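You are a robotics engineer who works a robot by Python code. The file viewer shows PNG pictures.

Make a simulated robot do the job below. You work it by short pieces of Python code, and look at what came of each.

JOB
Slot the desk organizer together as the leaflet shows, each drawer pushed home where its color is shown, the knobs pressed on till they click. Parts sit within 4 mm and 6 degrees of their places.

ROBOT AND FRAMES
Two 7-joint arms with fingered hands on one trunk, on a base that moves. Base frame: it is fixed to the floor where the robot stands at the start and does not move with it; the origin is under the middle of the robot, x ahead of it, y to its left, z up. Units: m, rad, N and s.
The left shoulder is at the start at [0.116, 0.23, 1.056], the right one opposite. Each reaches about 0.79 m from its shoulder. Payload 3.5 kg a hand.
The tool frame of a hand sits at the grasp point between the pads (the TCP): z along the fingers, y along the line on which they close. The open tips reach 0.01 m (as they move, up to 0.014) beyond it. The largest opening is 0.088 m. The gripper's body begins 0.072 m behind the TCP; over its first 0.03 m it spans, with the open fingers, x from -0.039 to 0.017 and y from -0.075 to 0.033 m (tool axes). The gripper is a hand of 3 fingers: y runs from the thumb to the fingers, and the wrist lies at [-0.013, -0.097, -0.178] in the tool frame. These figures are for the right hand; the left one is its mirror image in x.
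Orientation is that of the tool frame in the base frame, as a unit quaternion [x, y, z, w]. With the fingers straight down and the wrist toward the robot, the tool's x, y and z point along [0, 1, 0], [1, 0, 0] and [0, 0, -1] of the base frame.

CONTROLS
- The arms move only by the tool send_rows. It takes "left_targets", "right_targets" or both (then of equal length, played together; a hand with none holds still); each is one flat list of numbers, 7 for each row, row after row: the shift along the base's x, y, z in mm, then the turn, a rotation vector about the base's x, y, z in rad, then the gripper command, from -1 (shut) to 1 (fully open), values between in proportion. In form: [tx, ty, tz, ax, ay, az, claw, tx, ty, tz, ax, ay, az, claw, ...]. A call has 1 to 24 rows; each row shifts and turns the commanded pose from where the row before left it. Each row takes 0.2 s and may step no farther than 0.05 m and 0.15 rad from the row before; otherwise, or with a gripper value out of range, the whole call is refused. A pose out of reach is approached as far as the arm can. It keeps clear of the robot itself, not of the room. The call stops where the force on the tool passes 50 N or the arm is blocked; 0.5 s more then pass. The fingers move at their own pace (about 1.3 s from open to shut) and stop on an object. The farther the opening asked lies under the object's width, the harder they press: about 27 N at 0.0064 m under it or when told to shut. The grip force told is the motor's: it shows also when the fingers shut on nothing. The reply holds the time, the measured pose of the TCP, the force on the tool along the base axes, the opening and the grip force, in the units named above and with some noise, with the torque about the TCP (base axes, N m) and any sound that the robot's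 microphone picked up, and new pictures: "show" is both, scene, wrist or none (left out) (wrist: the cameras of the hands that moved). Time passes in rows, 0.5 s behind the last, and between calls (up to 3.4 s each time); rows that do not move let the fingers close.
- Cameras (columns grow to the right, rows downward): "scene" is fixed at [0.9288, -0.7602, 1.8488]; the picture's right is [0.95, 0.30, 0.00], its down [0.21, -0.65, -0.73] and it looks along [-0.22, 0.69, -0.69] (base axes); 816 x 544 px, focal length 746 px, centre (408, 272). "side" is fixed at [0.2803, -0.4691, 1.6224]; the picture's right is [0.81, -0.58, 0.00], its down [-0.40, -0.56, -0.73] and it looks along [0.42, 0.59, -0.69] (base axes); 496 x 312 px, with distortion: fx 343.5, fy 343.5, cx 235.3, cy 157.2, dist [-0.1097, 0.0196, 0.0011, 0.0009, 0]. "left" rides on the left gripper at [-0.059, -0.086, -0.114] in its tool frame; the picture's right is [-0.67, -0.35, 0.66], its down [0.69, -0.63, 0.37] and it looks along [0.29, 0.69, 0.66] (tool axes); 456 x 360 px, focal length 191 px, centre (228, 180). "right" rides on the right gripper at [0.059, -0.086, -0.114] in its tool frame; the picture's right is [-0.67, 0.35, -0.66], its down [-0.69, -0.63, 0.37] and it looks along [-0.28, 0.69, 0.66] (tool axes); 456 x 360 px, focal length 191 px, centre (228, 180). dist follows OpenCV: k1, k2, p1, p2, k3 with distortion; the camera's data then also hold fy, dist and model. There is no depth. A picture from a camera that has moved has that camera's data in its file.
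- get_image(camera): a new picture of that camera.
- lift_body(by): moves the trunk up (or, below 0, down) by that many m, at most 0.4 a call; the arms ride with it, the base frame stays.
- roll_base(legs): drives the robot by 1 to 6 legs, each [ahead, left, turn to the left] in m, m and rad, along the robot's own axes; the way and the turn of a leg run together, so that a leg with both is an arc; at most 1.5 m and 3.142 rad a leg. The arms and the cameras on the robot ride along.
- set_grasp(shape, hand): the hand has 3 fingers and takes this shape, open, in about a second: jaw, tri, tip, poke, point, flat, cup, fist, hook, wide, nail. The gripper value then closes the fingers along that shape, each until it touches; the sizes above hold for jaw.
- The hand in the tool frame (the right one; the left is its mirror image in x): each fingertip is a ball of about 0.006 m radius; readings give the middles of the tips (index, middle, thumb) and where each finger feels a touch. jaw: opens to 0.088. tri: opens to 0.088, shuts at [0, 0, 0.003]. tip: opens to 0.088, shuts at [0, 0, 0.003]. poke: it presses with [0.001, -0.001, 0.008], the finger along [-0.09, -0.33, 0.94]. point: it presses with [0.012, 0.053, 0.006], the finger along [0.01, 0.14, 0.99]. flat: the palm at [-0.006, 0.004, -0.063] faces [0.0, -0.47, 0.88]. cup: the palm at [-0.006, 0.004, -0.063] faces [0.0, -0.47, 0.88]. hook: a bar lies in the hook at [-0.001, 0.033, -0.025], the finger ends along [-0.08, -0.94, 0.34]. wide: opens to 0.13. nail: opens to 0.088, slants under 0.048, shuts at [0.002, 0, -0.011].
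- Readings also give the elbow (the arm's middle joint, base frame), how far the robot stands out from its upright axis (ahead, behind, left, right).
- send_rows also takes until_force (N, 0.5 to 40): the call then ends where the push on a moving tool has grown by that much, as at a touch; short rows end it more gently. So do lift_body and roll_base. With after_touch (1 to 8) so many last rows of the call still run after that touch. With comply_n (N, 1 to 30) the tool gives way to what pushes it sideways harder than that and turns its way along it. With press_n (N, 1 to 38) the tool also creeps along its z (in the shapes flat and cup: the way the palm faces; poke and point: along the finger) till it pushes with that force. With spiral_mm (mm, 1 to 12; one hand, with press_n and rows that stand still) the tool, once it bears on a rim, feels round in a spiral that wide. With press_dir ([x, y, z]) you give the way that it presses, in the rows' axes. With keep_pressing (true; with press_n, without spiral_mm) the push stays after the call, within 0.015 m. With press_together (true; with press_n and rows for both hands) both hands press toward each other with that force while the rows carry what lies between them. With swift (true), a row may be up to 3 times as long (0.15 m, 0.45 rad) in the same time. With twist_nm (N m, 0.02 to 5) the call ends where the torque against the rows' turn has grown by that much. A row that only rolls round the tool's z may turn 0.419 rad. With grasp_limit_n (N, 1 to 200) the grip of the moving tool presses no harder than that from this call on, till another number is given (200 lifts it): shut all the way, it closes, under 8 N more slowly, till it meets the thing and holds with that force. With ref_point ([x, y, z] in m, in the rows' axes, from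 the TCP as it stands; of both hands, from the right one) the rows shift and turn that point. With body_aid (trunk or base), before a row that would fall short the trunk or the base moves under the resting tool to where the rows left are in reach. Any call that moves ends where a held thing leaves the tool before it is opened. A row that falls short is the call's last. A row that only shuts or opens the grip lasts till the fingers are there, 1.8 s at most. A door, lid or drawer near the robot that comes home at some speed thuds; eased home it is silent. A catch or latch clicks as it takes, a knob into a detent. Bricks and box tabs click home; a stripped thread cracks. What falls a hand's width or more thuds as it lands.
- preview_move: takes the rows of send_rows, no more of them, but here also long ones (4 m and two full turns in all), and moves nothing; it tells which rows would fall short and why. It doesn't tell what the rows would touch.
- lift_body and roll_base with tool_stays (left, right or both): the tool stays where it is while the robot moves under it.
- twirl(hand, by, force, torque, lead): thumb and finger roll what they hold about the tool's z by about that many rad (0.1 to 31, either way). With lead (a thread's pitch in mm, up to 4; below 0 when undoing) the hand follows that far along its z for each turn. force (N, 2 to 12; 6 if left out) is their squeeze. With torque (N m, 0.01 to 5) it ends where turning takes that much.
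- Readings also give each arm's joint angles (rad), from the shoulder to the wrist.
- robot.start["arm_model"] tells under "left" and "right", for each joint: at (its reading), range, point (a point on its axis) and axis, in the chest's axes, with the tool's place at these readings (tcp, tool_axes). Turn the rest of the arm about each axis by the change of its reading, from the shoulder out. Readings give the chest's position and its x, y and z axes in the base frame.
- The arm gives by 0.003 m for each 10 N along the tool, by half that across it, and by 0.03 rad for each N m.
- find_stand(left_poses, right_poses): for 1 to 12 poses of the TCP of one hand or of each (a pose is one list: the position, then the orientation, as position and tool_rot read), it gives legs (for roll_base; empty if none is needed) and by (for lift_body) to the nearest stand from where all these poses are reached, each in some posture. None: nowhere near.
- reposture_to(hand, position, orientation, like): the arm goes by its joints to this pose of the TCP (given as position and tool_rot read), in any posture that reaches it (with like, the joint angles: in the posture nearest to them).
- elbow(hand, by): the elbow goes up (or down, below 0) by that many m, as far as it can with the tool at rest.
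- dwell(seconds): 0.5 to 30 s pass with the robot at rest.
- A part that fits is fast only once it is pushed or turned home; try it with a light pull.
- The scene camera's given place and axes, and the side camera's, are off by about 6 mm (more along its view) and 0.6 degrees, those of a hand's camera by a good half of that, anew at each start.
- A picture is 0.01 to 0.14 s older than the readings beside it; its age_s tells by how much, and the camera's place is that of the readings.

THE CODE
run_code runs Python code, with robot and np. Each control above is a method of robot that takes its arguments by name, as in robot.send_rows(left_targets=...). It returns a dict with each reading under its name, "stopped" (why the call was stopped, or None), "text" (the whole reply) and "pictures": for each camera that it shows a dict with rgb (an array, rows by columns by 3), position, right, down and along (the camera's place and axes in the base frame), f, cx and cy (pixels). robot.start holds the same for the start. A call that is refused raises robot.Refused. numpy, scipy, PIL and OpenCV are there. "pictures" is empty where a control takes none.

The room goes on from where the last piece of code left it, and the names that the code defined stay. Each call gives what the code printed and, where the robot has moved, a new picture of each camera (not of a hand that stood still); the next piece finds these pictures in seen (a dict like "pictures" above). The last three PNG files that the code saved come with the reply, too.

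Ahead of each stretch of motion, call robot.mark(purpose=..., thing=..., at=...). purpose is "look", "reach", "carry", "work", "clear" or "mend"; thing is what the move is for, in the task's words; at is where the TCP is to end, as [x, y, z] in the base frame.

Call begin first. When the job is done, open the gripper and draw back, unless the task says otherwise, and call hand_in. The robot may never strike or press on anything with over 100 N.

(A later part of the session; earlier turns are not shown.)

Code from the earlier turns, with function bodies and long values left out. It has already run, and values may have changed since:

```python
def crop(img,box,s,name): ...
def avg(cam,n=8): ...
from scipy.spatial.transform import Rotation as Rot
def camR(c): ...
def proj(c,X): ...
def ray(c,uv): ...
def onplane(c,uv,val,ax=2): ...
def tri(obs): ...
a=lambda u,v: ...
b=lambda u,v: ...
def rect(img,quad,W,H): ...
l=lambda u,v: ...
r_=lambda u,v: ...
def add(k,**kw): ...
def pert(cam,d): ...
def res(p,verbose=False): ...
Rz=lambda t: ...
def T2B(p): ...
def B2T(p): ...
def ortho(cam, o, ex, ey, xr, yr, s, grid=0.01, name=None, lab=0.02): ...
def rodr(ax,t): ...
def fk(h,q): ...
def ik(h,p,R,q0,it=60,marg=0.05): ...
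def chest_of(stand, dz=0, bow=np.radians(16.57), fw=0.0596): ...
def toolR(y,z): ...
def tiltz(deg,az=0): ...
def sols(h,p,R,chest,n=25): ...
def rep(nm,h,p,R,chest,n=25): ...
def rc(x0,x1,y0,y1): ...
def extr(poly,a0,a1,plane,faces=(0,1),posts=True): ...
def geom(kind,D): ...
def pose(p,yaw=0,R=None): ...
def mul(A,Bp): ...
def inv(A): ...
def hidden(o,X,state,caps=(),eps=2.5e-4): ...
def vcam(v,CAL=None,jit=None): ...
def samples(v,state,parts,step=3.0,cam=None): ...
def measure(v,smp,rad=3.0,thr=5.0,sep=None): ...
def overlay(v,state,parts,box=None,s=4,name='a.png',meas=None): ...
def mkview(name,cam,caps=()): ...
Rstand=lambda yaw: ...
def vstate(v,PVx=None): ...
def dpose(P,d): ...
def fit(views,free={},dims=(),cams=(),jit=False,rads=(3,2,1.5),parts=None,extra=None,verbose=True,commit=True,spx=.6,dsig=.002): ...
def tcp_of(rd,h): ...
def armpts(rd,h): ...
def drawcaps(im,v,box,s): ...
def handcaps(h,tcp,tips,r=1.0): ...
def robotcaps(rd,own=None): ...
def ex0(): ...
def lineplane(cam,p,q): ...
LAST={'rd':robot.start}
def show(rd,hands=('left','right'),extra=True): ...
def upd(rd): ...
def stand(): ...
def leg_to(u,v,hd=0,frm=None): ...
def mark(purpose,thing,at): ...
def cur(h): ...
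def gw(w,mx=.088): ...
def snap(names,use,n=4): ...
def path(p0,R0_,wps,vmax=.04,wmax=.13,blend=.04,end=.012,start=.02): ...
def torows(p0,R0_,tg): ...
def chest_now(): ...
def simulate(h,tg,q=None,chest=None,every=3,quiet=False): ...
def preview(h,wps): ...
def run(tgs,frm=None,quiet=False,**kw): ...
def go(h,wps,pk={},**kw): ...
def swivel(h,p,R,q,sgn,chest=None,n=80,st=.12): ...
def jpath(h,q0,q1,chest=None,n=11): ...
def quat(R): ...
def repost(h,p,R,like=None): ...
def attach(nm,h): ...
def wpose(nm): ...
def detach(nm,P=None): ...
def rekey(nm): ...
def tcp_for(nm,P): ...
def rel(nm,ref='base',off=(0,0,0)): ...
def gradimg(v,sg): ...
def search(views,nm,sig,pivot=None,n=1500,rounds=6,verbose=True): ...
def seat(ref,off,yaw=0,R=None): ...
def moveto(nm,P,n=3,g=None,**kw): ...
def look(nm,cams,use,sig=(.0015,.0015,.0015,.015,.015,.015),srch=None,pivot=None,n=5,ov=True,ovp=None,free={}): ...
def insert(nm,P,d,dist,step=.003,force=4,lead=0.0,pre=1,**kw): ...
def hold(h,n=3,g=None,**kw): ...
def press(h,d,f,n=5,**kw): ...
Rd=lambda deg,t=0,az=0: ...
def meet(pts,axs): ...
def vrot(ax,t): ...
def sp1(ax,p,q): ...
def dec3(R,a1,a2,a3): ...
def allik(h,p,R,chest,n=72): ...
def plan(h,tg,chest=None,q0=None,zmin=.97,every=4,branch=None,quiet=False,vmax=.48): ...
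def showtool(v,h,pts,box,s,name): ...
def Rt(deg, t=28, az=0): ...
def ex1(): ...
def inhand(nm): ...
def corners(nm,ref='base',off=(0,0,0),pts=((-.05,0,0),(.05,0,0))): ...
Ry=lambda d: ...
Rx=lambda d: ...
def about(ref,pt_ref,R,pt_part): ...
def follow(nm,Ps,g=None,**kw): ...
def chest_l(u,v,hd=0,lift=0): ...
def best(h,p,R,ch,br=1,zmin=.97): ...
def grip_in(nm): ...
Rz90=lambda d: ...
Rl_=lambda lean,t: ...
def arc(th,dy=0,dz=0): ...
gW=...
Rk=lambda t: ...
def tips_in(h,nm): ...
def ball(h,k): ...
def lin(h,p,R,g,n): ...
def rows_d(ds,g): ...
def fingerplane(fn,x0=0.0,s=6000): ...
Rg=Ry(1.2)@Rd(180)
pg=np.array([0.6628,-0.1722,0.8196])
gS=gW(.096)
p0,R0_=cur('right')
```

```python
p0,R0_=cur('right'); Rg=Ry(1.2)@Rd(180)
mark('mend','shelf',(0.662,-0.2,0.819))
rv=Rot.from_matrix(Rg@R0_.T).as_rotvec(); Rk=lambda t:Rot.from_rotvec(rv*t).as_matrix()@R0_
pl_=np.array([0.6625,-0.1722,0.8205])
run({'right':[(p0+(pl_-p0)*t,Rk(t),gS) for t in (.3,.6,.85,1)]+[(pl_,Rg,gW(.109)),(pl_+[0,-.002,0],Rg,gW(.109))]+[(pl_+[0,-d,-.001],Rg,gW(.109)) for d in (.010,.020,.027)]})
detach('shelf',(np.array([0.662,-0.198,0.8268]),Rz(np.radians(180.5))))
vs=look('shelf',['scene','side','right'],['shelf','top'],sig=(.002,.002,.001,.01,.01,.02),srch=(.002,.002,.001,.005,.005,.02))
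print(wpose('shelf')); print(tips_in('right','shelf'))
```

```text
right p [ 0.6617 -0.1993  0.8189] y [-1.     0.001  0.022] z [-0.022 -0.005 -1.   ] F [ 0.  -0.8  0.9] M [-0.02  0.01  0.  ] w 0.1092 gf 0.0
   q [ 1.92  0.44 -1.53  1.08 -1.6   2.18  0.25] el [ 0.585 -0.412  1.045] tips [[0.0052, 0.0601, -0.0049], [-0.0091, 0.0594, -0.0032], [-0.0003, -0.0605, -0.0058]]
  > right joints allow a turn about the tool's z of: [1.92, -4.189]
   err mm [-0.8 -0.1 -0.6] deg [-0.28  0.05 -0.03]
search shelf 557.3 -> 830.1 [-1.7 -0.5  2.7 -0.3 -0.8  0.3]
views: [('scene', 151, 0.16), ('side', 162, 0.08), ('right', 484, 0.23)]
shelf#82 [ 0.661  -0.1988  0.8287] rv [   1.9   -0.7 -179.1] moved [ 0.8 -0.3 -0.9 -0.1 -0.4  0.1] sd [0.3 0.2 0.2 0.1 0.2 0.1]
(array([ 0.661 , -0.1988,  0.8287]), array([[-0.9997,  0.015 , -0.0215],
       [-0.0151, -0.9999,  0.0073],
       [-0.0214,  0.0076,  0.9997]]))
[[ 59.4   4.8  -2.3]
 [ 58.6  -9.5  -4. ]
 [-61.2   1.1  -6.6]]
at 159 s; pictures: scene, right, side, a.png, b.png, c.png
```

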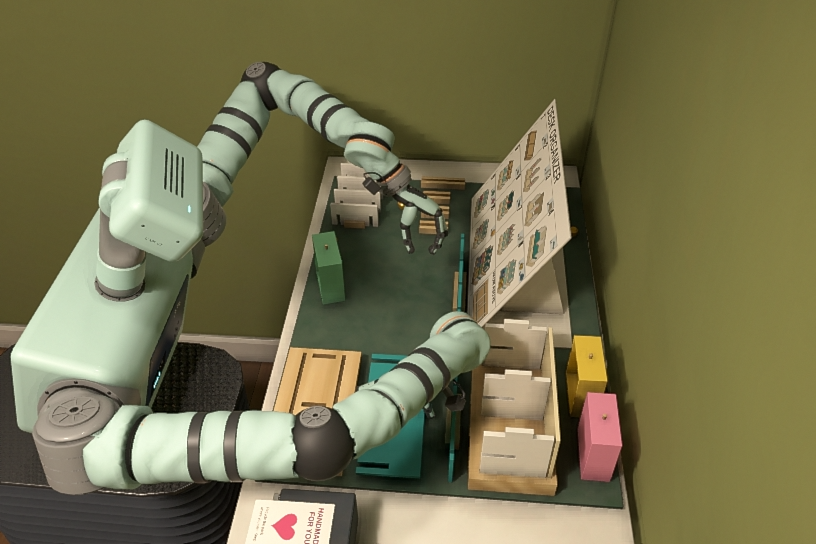

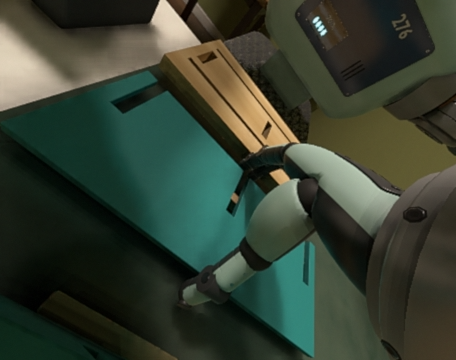

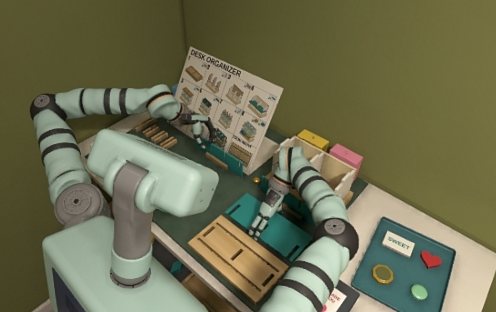

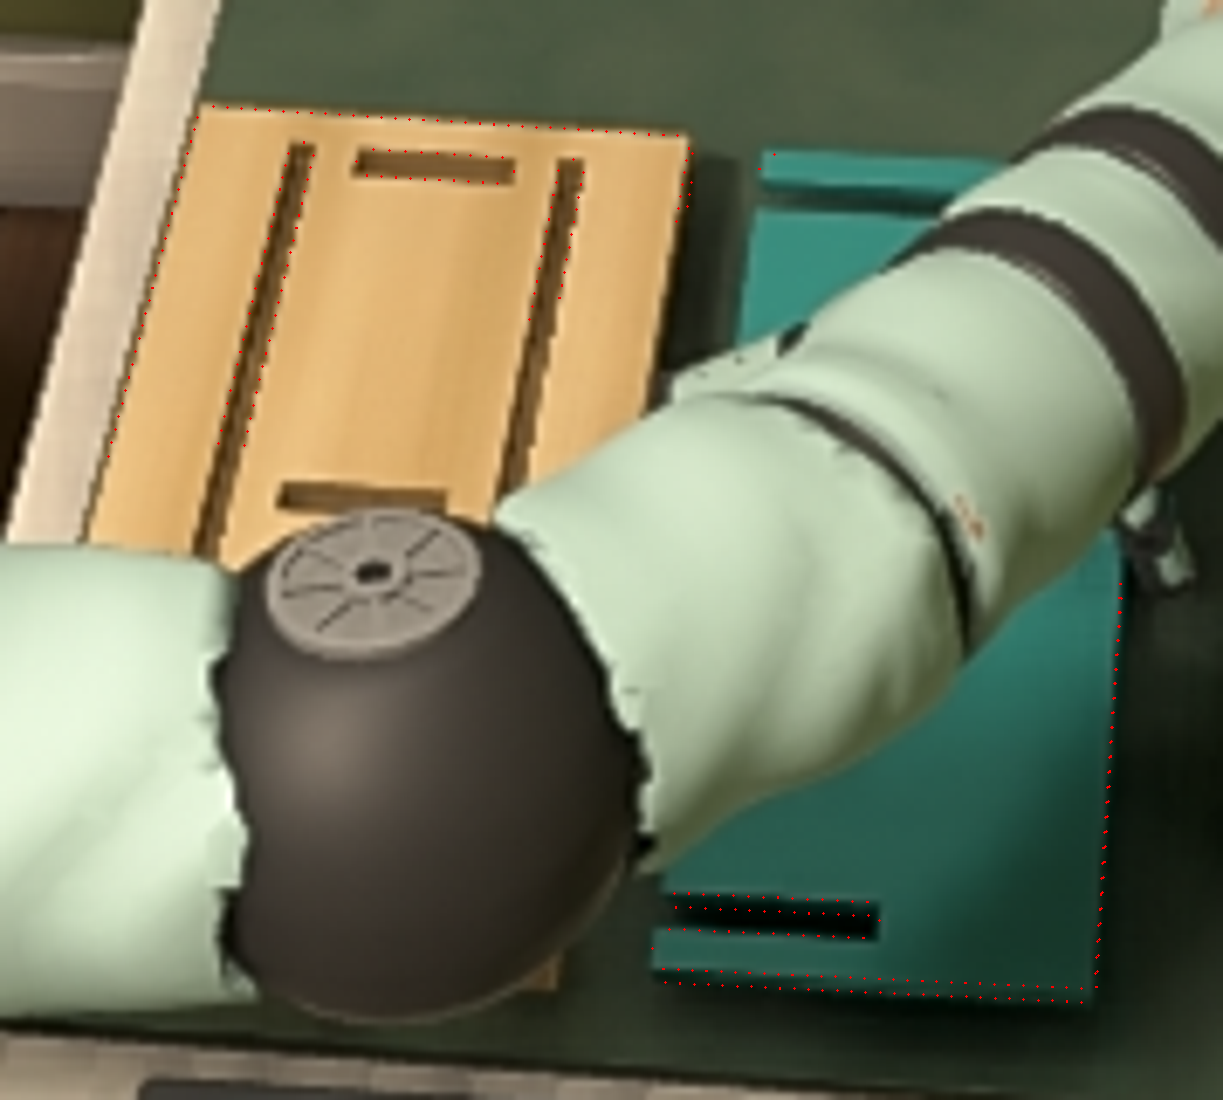

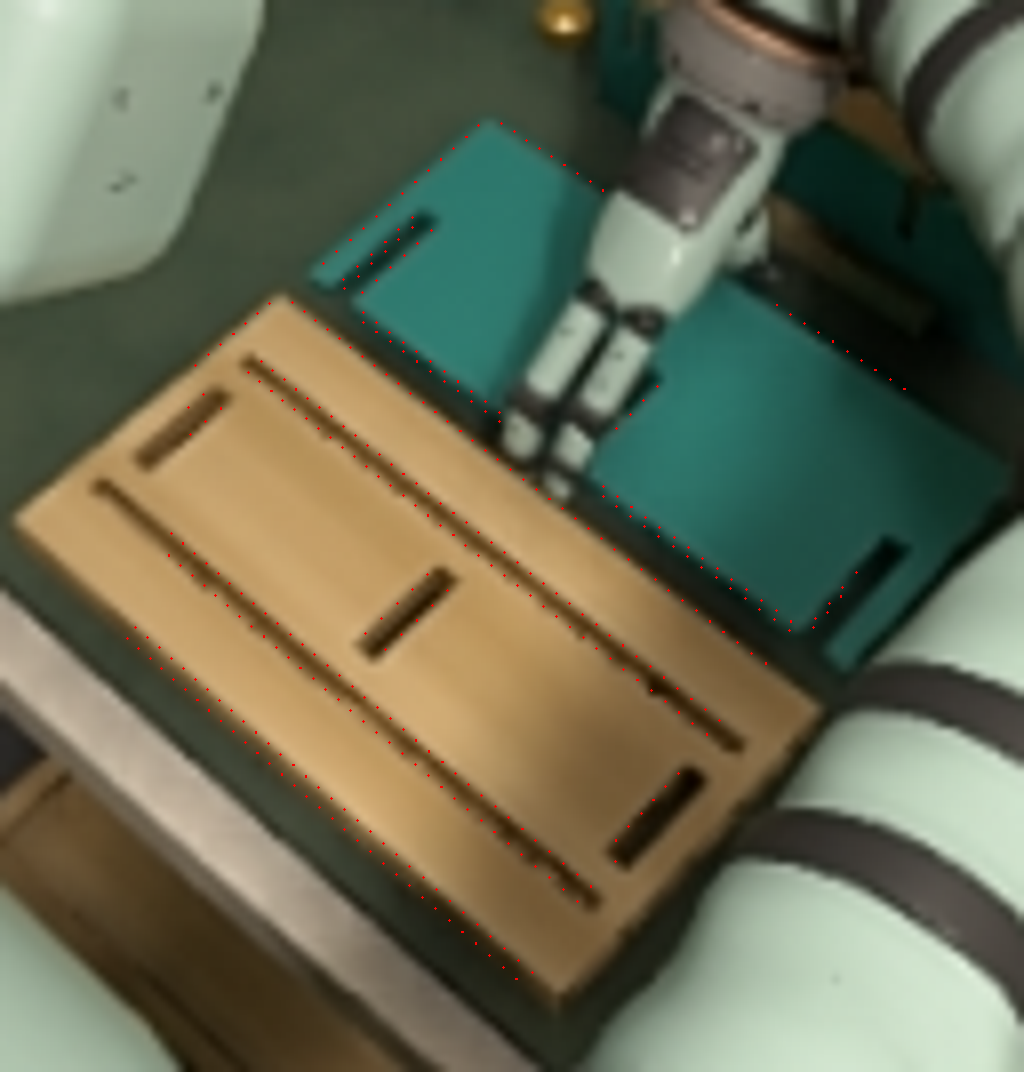

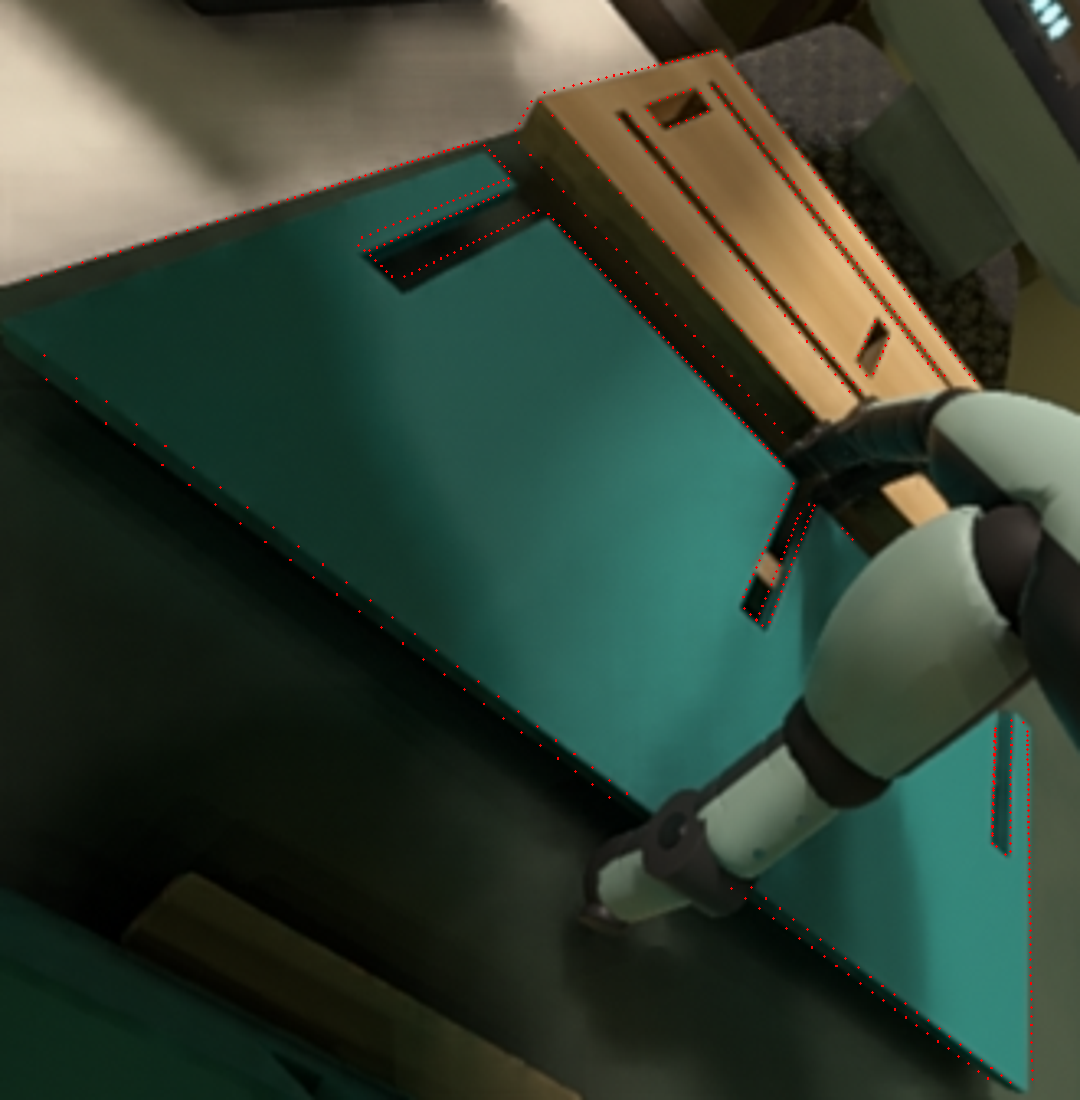

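```python
detach('shelf',(np.array([0.6615,-0.198,0.8268]),Rz(np.radians(180.9))))
vs=look('shelf',['scene','side','right'],['shelf','top'],sig=(.001,.001,0,0,0,.01),ov=False)
print(wpose('shelf')); print(tips_in('right','shelf'))
def turn_targets(p0,pe,zt,g,n=21):
    tg=[(p0+[0,0,.004],Rg,g),(p0+[-.001,0,.014],Rg,g),(p0+[-.004,0,.028],Rg,g)]
    s=np.r_[.35,.7,np.ones(n-4),.7,.35]; th=np.cumsum(s)/s.sum()*180
    for t in th:
        tt=np.radians(t); ext=.05*abs(np.cos(tt))+.12*np.sin(tt)
        u=min(0.66-.0*t,0.741-.13*min(1,np.sin(tt)/np.sin(np.radians(50)))**.7+.0*ext,0.741-ext)
        z=min(zt,p0[2]+.034+.001*t,pe[2]+.030+.001*(180-t))
        tg.append((np.array([u,p0[1]+(pe[1]-p0[1])*t/180,z]),Rz(tt)@Rg,g))
    Re=Rz(np.pi)@Rg
    tg+=[(pe+[-.001,0,.02],Re,g),(pe+[0,0,.010],Re,g),(pe+[0,0,.005],Re,g)]
    return tg
tg=turn_targets(np.array([.6612,-.2,.819]),np.array([.665,-.2,.819]),.865,gS)
print(len(tg)); plan('right',tg,q0=LAST['rd']['right_joint angles'],every=3); simulate('right',tg,every=3)
```

```text
views: [('scene', 119, 0.14), ('side', 163, 0.07), ('right', 465, 0.27)]
shelf#84 [ 0.6617 -0.1973  0.8268] rv [  -0.    -0.  -179.1] moved [ 0.2  0.7  0.   0.   0.  -0. ] sd [0.3 0.2 0.  0.  0.  0.1]
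(array([ 0.6617, -0.1973,  0.8268]), array([[-0.9999,  0.015 ,  0.    ],
       [-0.015 , -0.9999,  0.    ],
       [ 0.    ,  0.    ,  1.    ]]))
[[ 60.1   6.2  -1.7]
 [ 59.2  -8.1  -3.4]
 [-60.6   2.6  -3.4]]
27
cost 0.48 min margin 0.44
   0 [ 0.661 -0.2    0.823] [ 1.93  0.45 -1.57  1.06 -1.57  2.17  0.22] el [ 0.58 -0.41  1.05] wr [ 0.76 -0.19  1.  ]
   3 [ 0.66  -0.2    0.856] [ 2.03  0.46 -1.65  1.06 -1.5   2.22  0.13] el [ 0.58 -0.4   1.08] wr [ 0.76 -0.18  1.03]
   6 [ 0.639 -0.2    0.865] [ 2.15  0.4  -1.76  1.16 -1.6   2.33 -0.27] el [ 0.57 -0.38  1.11] wr [ 0.72 -0.14  1.04]
   9 [ 0.611 -0.2    0.865] [ 2.26  0.38 -1.81  1.39 -1.7   2.29 -0.53] el [ 0.56 -0.36  1.14] wr [ 0.66 -0.11  1.04]
   12 [ 0.611 -0.2    0.865] [ 2.34  0.37 -1.82  1.56 -1.85  2.2  -0.81] el [ 0.55 -0.36  1.16] wr [ 0.61 -0.1   1.04]
   15 [ 0.611 -0.2    0.865] [ 2.42  0.42 -1.84  1.78 -1.96  2.01 -0.98] el [ 0.54 -0.36  1.18] wr [ 0.56 -0.11  1.04]
   18 [ 0.628 -0.2    0.865] [ 2.44  0.51 -1.87  1.95 -2.12  1.77 -1.18] el [ 0.54 -0.39  1.2 ] wr [ 0.54 -0.15  1.04]
   21 [ 0.66  -0.2    0.859] [ 2.4   0.65 -1.91  2.03 -2.29  1.45 -1.42] el [ 0.54 -0.44  1.19] wr [ 0.56 -0.2   1.03]
   24 [ 0.664 -0.2    0.839] [ 2.35  0.68 -1.95  2.06 -2.38  1.31 -1.46] el [ 0.55 -0.45  1.18] wr [ 0.56 -0.21  1.01]
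   26 [ 0.665 -0.2    0.824] [ 2.32  0.66 -1.96  2.05 -2.42  1.31 -1.44] el [ 0.55 -0.44  1.17] wr [ 0.56 -0.21  1.  ]
0 ok [ 0.661 -0.2    0.823] q [ 1.92  0.44 -1.54  1.06 -1.6   2.19  0.23] el [ 0.59 -0.41  1.05] wr [ 0.76 -0.19  1.  ]
3 ok [ 0.66  -0.2    0.856] q [ 1.99  0.44 -1.56  1.06 -1.6   2.28  0.15] el [ 0.58 -0.41  1.07] wr [ 0.76 -0.18  1.03]
6 ok [ 0.639 -0.2    0.865] q [ 2.12  0.39 -1.7   1.15 -1.69  2.39 -0.27] el [ 0.58 -0.38  1.1 ] wr [ 0.72 -0.14  1.04]
9 ok [ 0.611 -0.2    0.865] q [ 2.23  0.37 -1.75  1.38 -1.77  2.34 -0.54] el [ 0.57 -0.37  1.13] wr [ 0.66 -0.11  1.04]
12 ok [ 0.611 -0.2    0.865] q [ 2.32  0.36 -1.8   1.54 -1.88  2.23 -0.82] el [ 0.55 -0.36  1.15] wr [ 0.61 -0.1   1.04]
15 ok [ 0.611 -0.2    0.865] q [ 2.38  0.41 -1.81  1.76 -2.01  2.06 -1.  ] el [ 0.55 -0.37  1.17] wr [ 0.56 -0.11  1.04]
18 ok [ 0.628 -0.2    0.865] q [ 2.4   0.51 -1.83  1.94 -2.17  1.82 -1.2 ] el [ 0.55 -0.39  1.19] wr [ 0.54 -0.15  1.04]
21 ok [ 0.66  -0.2    0.859] q [ 2.35  0.65 -1.87  2.02 -2.33  1.5  -1.46] el [ 0.55 -0.44  1.18] wr [ 0.56 -0.2   1.03]
24 ok [ 0.664 -0.2    0.839] q [ 2.3   0.69 -1.89  2.05 -2.42  1.38 -1.51] el [ 0.56 -0.46  1.17] wr [ 0.56 -0.21  1.01]
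26 ok [ 0.665 -0.2    0.824] q [ 2.27  0.67 -1.91  2.04 -2.46  1.37 -1.49] el [ 0.56 -0.45  1.16] wr [ 0.56 -0.21  1.  ]
at 159 s; pictures: none, as the robot has not moved
```

```python
p0,R0_=cur('right'); pg=np.array([0.6612,-0.2000,0.8184])
mark('reach','shelf',pg)
m=run({'right':[(pg,Rg,gW(.109)),(pg,Rg,gS),(pg,Rg,gS),(pg,Rg,gS)]},grasp_limit_n=13)
print(tips_in('right','shelf'))
if m['right_gripper_force']>9:
    attach('shelf','right'); mark('carry','shelf',(0.665,-0.2,0.819))
    p0,R0_=cur('right')
    run({'right':[(p0+[0,0,d],R0_,gS) for d in (.003,.007,.012)]})
    vs=look('shelf',['scene','side','right'],['shelf','top'],sig=(.002,.002,.002,.04,.02,.02),srch=(.001,.001,.001,.02,.01,.01))
    print(wpose('shelf')); print(tips_in('right','shelf'))
```

```text
right p [ 0.6604 -0.1988  0.8194] y [-1.     0.     0.024] z [-0.024  0.001 -1.   ] F [ 1.1 -0.7  2.4] M [-0.05 -0.04 -0.01] w 0.0971 gf 8.1
   q [ 1.91  0.44 -1.53  1.08 -1.6   2.18  0.25] el [ 0.582 -0.415  1.045] tips [[0.0049, 0.0555, -0.0011], [-0.0089, 0.0542, 0.0014], [0.0002, -0.0537, -0.001]]
  > left_mean force: [0.18, -0.03, -0.12]
  > right_mean force: [0.43, 0.13, 1.48]
  > right_touch: [[0.0061, 0.0498, -0.0056], [-0.0092, 0.049, -0.0021], [0.0002, -0.0492, -0.008]]
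  > right joints allow a turn about the tool's z of: [1.92, -4.189]
   err mm [-0.8  1.2  1. ] deg [ 0.06  0.18 -0.03]
[[ 56.8   5.5  -5. ]
 [ 55.4  -8.3  -7.5]
 [-52.4   2.5  -7.7]]
at 161 s; pictures: scene, right, side
```

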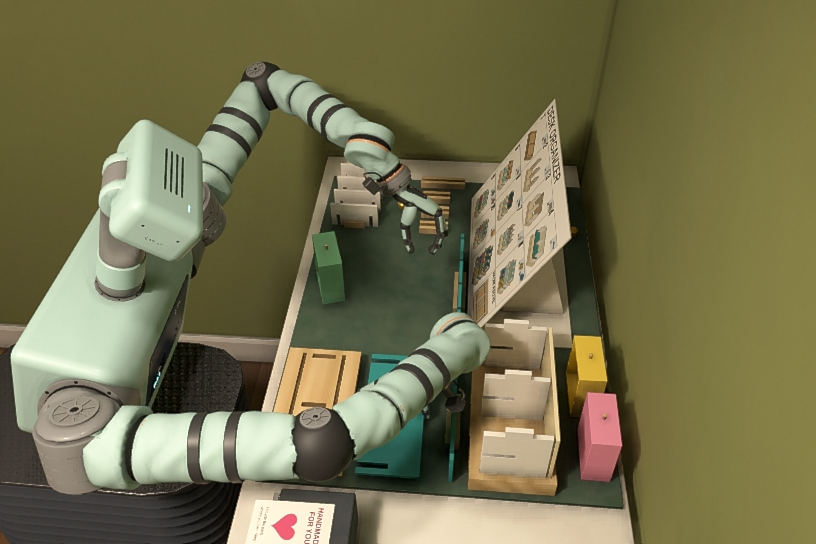

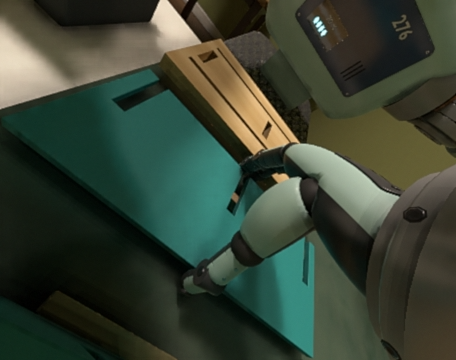

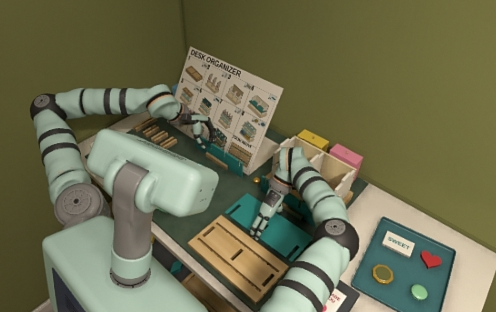

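```python
gS=gW(.0925); attach('shelf','right'); mark('carry','shelf',(0.665,-0.2,0.819))
p0,R0_=cur('right')
run({'right':[(p0,R0_,gS)]+[(p0+[0,0,d],R0_,gS) for d in (.002,.006,.011)]},grasp_limit_n=13)
vs=look('shelf',['scene','side','right'],['shelf','top'],sig=(.002,.002,.002,.04,.02,.02),srch=(.001,.001,.001,.02,.01,.01))
print(wpose('shelf')); print(tips_in('right','shelf'))
```

```text
right p [ 0.6611 -0.1984  0.8294] y [-1.     0.     0.025] z [-0.025  0.003 -1.   ] F [-0.5  0.4 -1.5] M [-0.01 -0.01  0.  ] w 0.0899 gf 3.3
   q [ 1.93  0.45 -1.53  1.08 -1.59  2.2   0.25] el [ 0.585 -0.412  1.052] tips [[0.0045, 0.0459, 0.0031], [-0.0079, 0.0565, 0.002], [0.0007, -0.0516, -0.0004]]
  > right_touch: [[0.007, 0.0453, -0.0023], [-0.008, 0.0539, -0.0018], [0.0013, -0.0474, -0.0051]]
  > right joints allow a turn about the tool's z of: [1.92, -4.189]
   err mm [ 0.7  0.4 -1. ] deg [ 0.09  0.07 -0.  ]
search shelf 455.6 -> 546.3 [ 2.3  1.8  1.3  0.8 -2.1  0.3]
views: [('scene', 107, 0.15), ('side', 168, 0.08), ('right', 392, 0.26)]
shelf#86 [ 0.0016  0.0005 -0.0058] rv [127.3 126.8   5.5] moved [ 0.8 -0.2  0.3  0.1 -0.7  0.3] sd [0.3 0.3 0.3 0.3 0.2 0.2]
(array([ 0.6607, -0.2001,  0.8352]), array([[-0.9999,  0.0036, -0.0153],
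       [-0.0029, -0.9988, -0.0488],
       [-0.0155, -0.0487,  0.9987]]))
[[ 45.7   3.   -6.9]
 [ 56.2  -9.5  -6. ]
 [-51.9  -0.4  -7.5]]
at 162 s; pictures: scene, right, side, a.png, b.png, c.png
```

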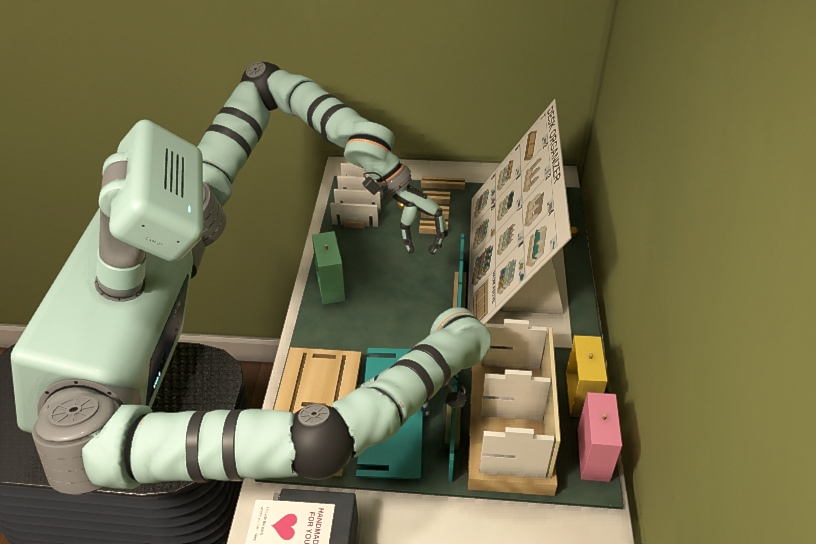

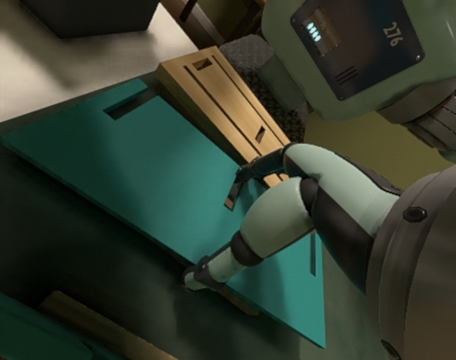

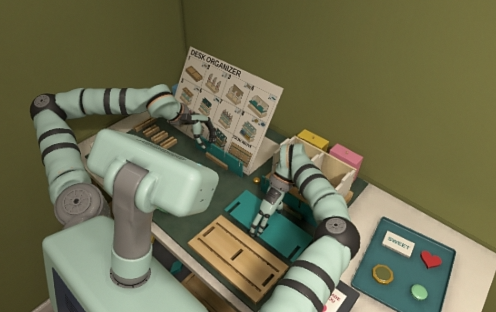

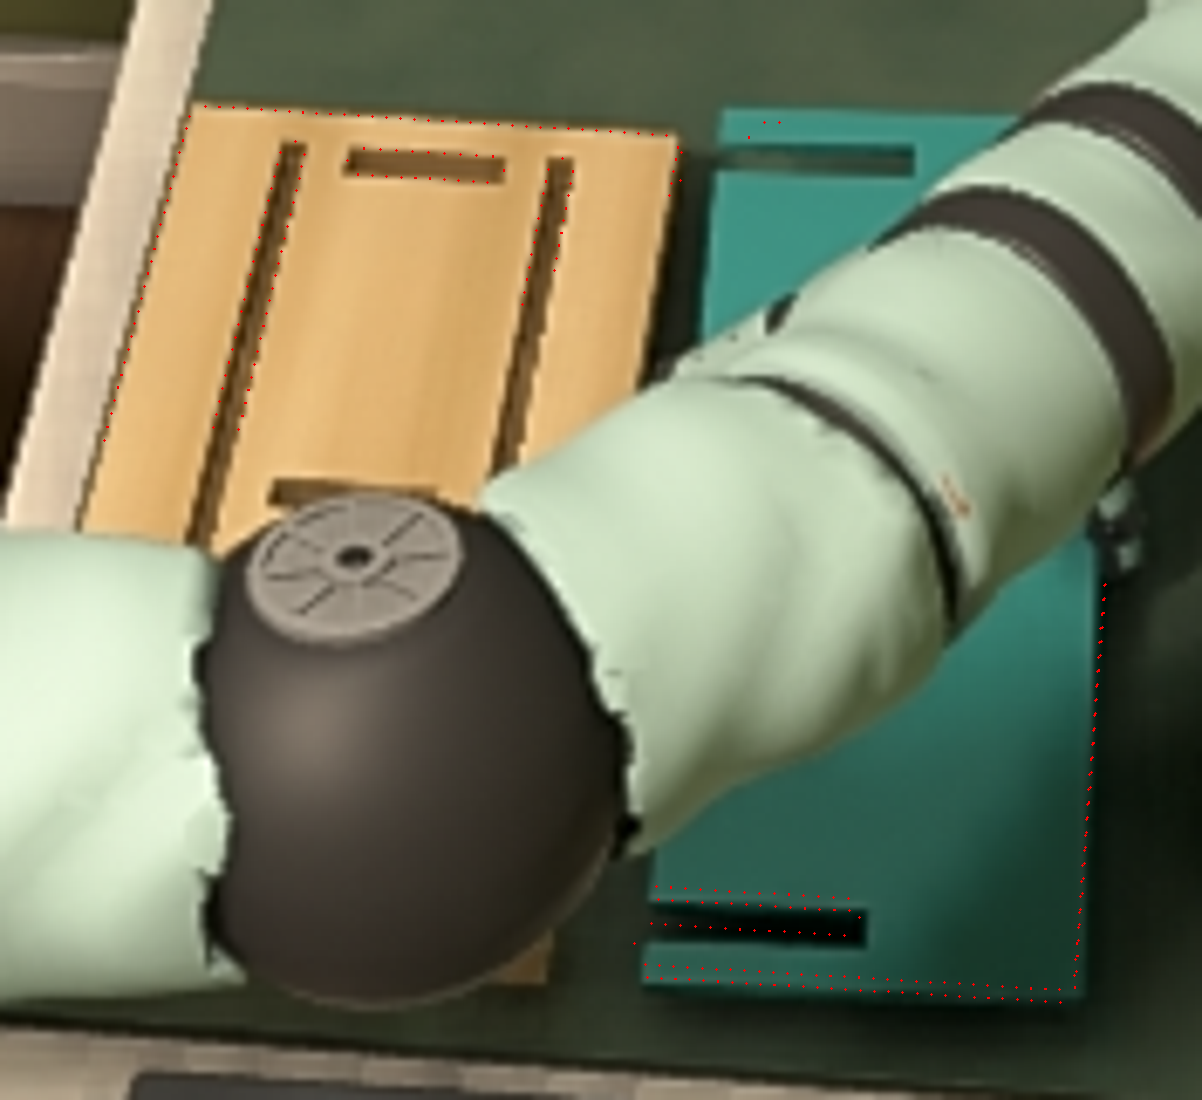

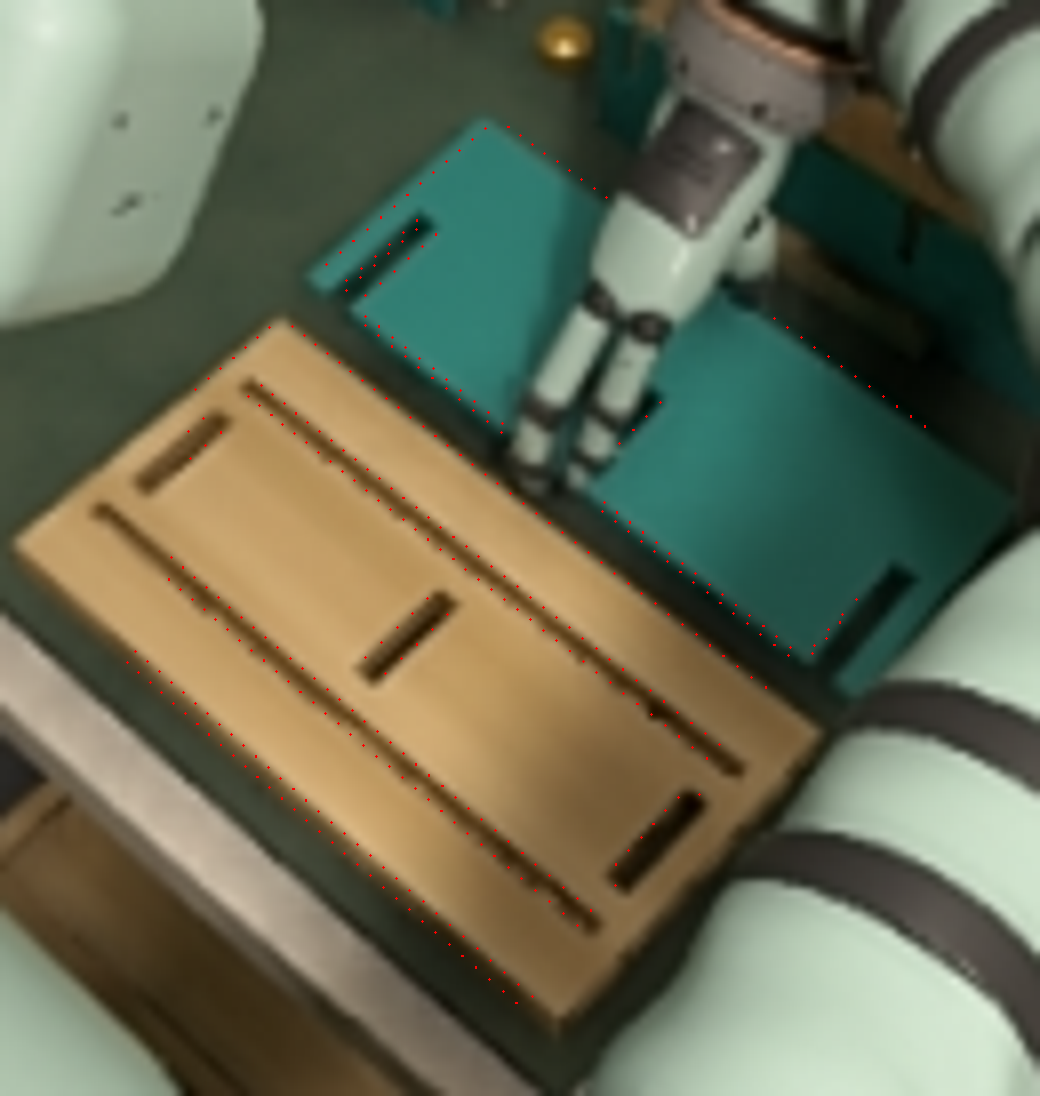

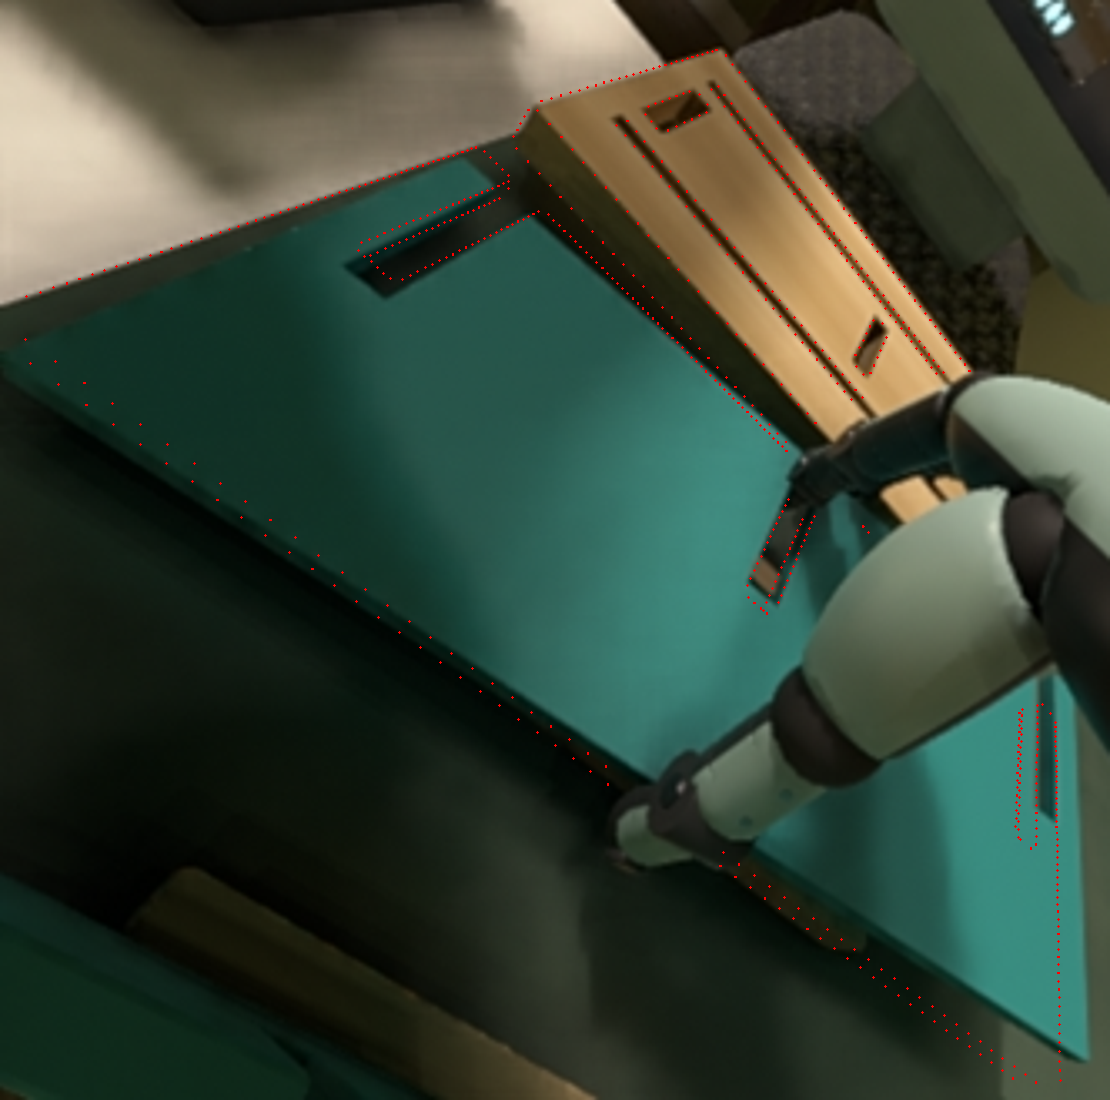

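```python
detach('shelf',(np.array([0.658,-0.199,0.835]),Rz(np.radians(2.5))@Rx(5)@Rz(np.pi))); attach('shelf','right')
vs=look('shelf',['scene','side','right'],['shelf','top'],sig=(.002,.002,.002,.02,.02,.02),srch=(.002,.002,.002,.02,.02,.02))
print(wpose('shelf')); print(tips_in('right','shelf'))
```

```text
search shelf 626.0 -> 828.5 [ 1.4  0.5 -1.3  0.1 -0.6 -0.1]
views: [('scene', 120, 0.14), ('side', 168, 0.07), ('right', 499, 0.16)]
shelf#89 [ 0.0021  0.0035 -0.0066] rv [127.7 122.2   7.6] moved [ 0.2 -0.3  0.3 -0.1 -0.3  0.2] sd [0.2 0.3 0.2 0.2 0.1 0.1]
(array([ 0.6578, -0.2006,  0.8361]), array([[-0.9991,  0.0425,  0.0043],
       [-0.0427, -0.9939, -0.1021],
       [-0.0001, -0.1021,  0.9948]]))
[[ 42.7   1.4  -8.5]
 [ 52.7 -11.5  -8.4]
 [-54.9   1.7  -7.4]]
at 162 s; pictures: a.png, b.png, c.png
```

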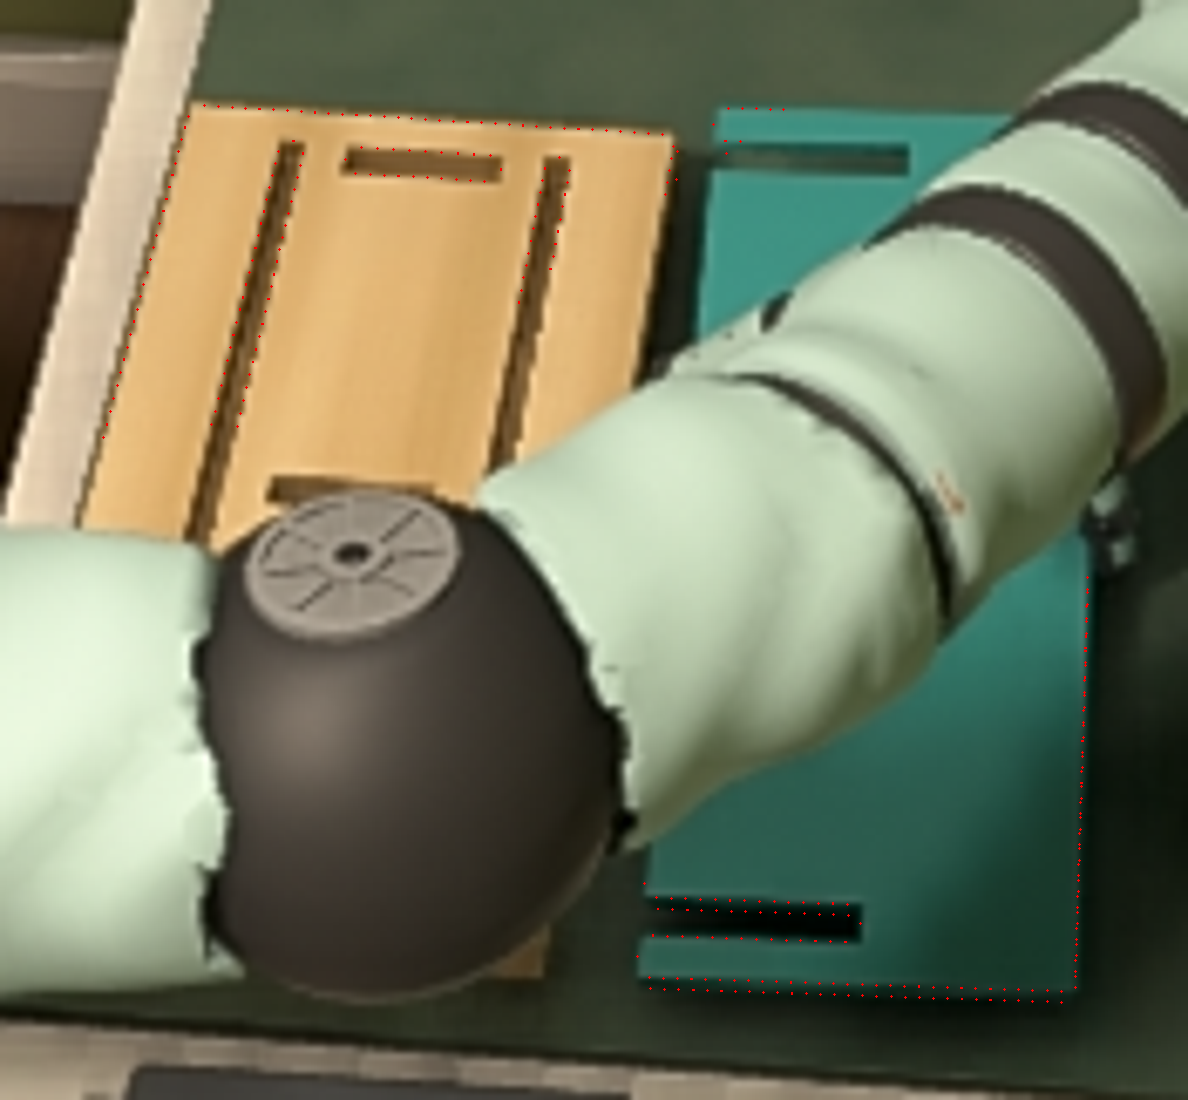

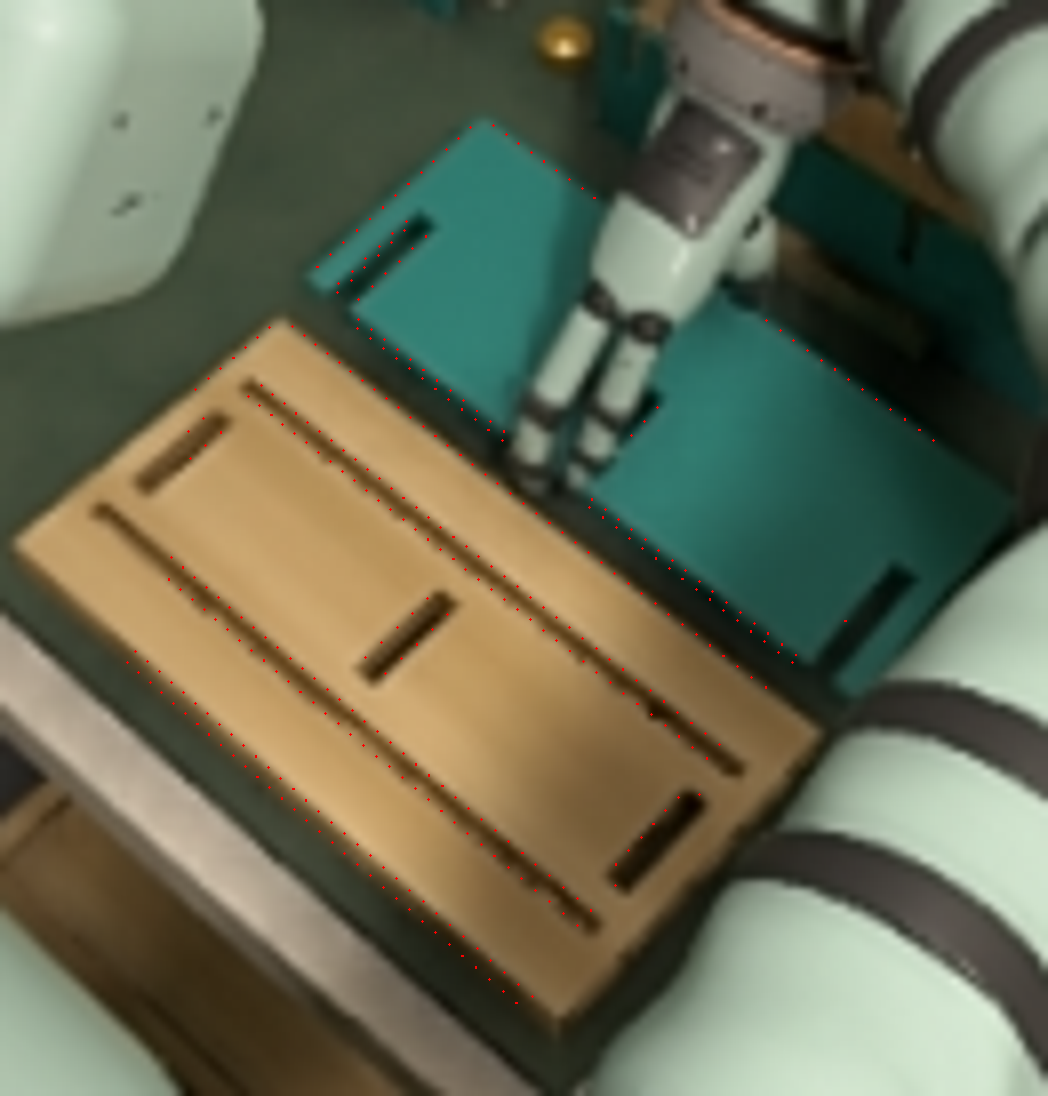

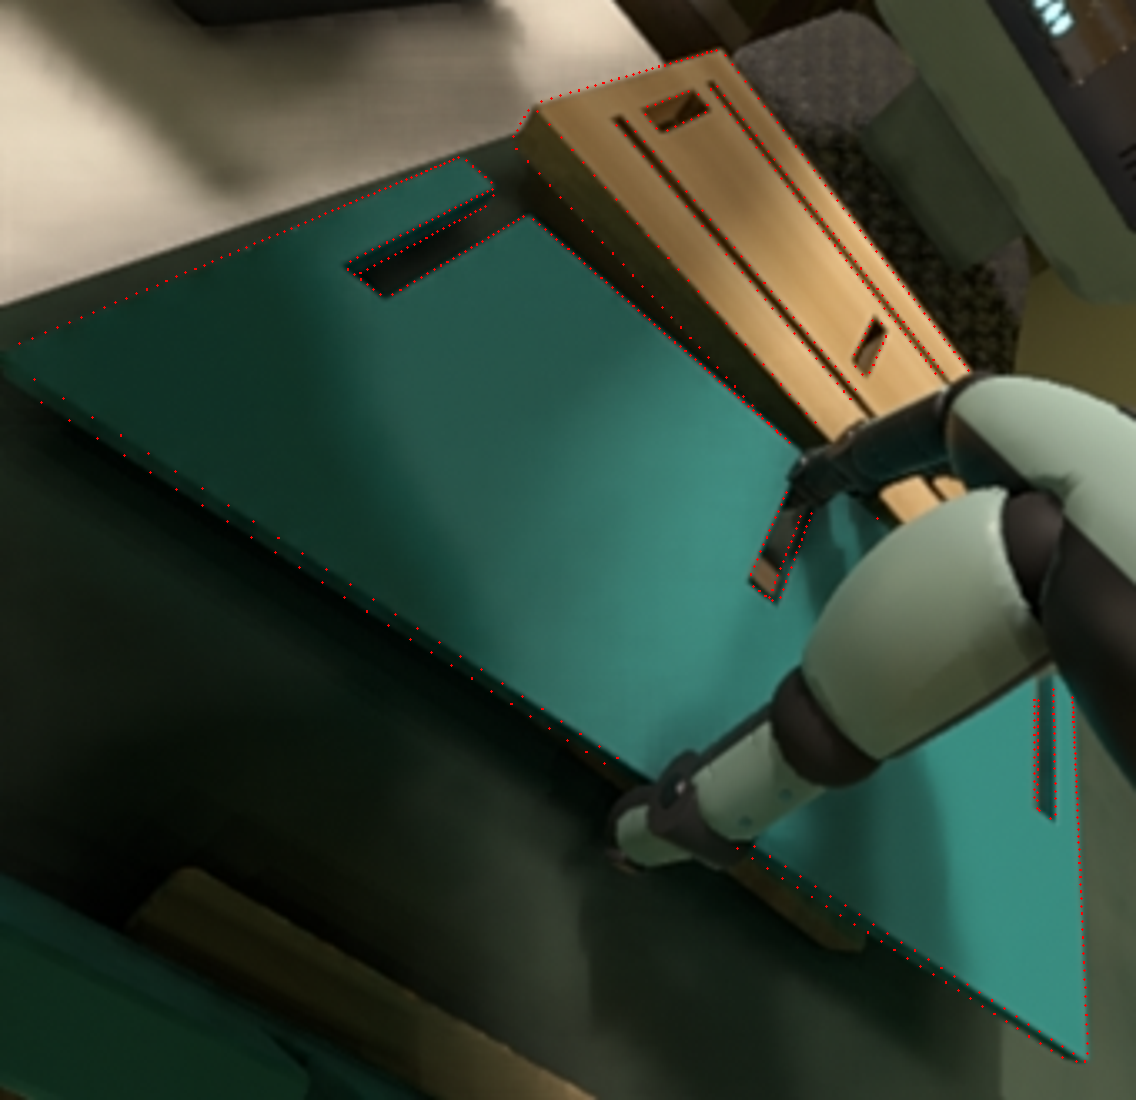

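```python
gS=gW(.087); p0,R0_=cur('right')
run({'right':[(p0,R0_,gS)]+[(p0+[0,0,d],Rx(-a)@R0_,gS) for d,a in ((.002,1.5),(.006,3.5),(.010,5))]},grasp_limit_n=10)
vs=look('shelf',['scene','side','right'],['shelf','top'],sig=(.002,.002,.002,.02,.02,.02),srch=(.002,.002,.002,.04,.02,.03))
print(wpose('shelf')); print(tips_in('right','shelf'))
```

```text
right p [ 0.6627 -0.1998  0.8404] y [-1.     0.003  0.02 ] z [-0.02  -0.083 -0.996] F [ 0.3 -0.3 -1.9] M [-0.   -0.02  0.02] w 0.0815 gf 3.1
   q [ 1.98  0.41 -1.58  1.03 -1.62  2.27  0.23] el [ 0.581 -0.397  1.063] tips [[0.003, 0.0449, 0.0045], [-0.0086, 0.0573, 0.0022], [0.0007, -0.0516, -0.0004]]
  > right_touch: [[0.008, 0.0432, -0.0013], [-0.0091, 0.0541, -0.0017], [-0.0002, -0.046, -0.0046]]
  > right joints allow a turn about the tool's z of: [1.92, -4.189]
   err mm [ 1.7 -1.4  1. ] deg [ 0.08 -0.3   0.  ]
search shelf 469.4 -> 779.1 [-0.7  1.6 -0.2 -0.8 -1.6 -0.2]
views: [('scene', 110, 0.17), ('side', 152, 0.07), ('right', 512, 0.18)]
shelf#90 [ 0.0013  0.0049 -0.0056] rv [126.4 120.9   8.5] moved [-0.1 -0.1  1.1 -0.  -0.1  0.1] sd [0.2 0.3 0.2 0.2 0.1 0.1]
(array([ 0.6579, -0.2006,  0.8462]), array([[-0.999 ,  0.0414,  0.0141],
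       [-0.042 , -0.9981, -0.046 ],
       [ 0.0122, -0.0466,  0.9988]]))
[[ 40.1   1.2  -9.6]
 [ 52.  -11.1  -8.8]
 [-56.5   2.6  -5.6]]
at 164 s; pictures: scene, right, side, a.png, b.png, c.png
```

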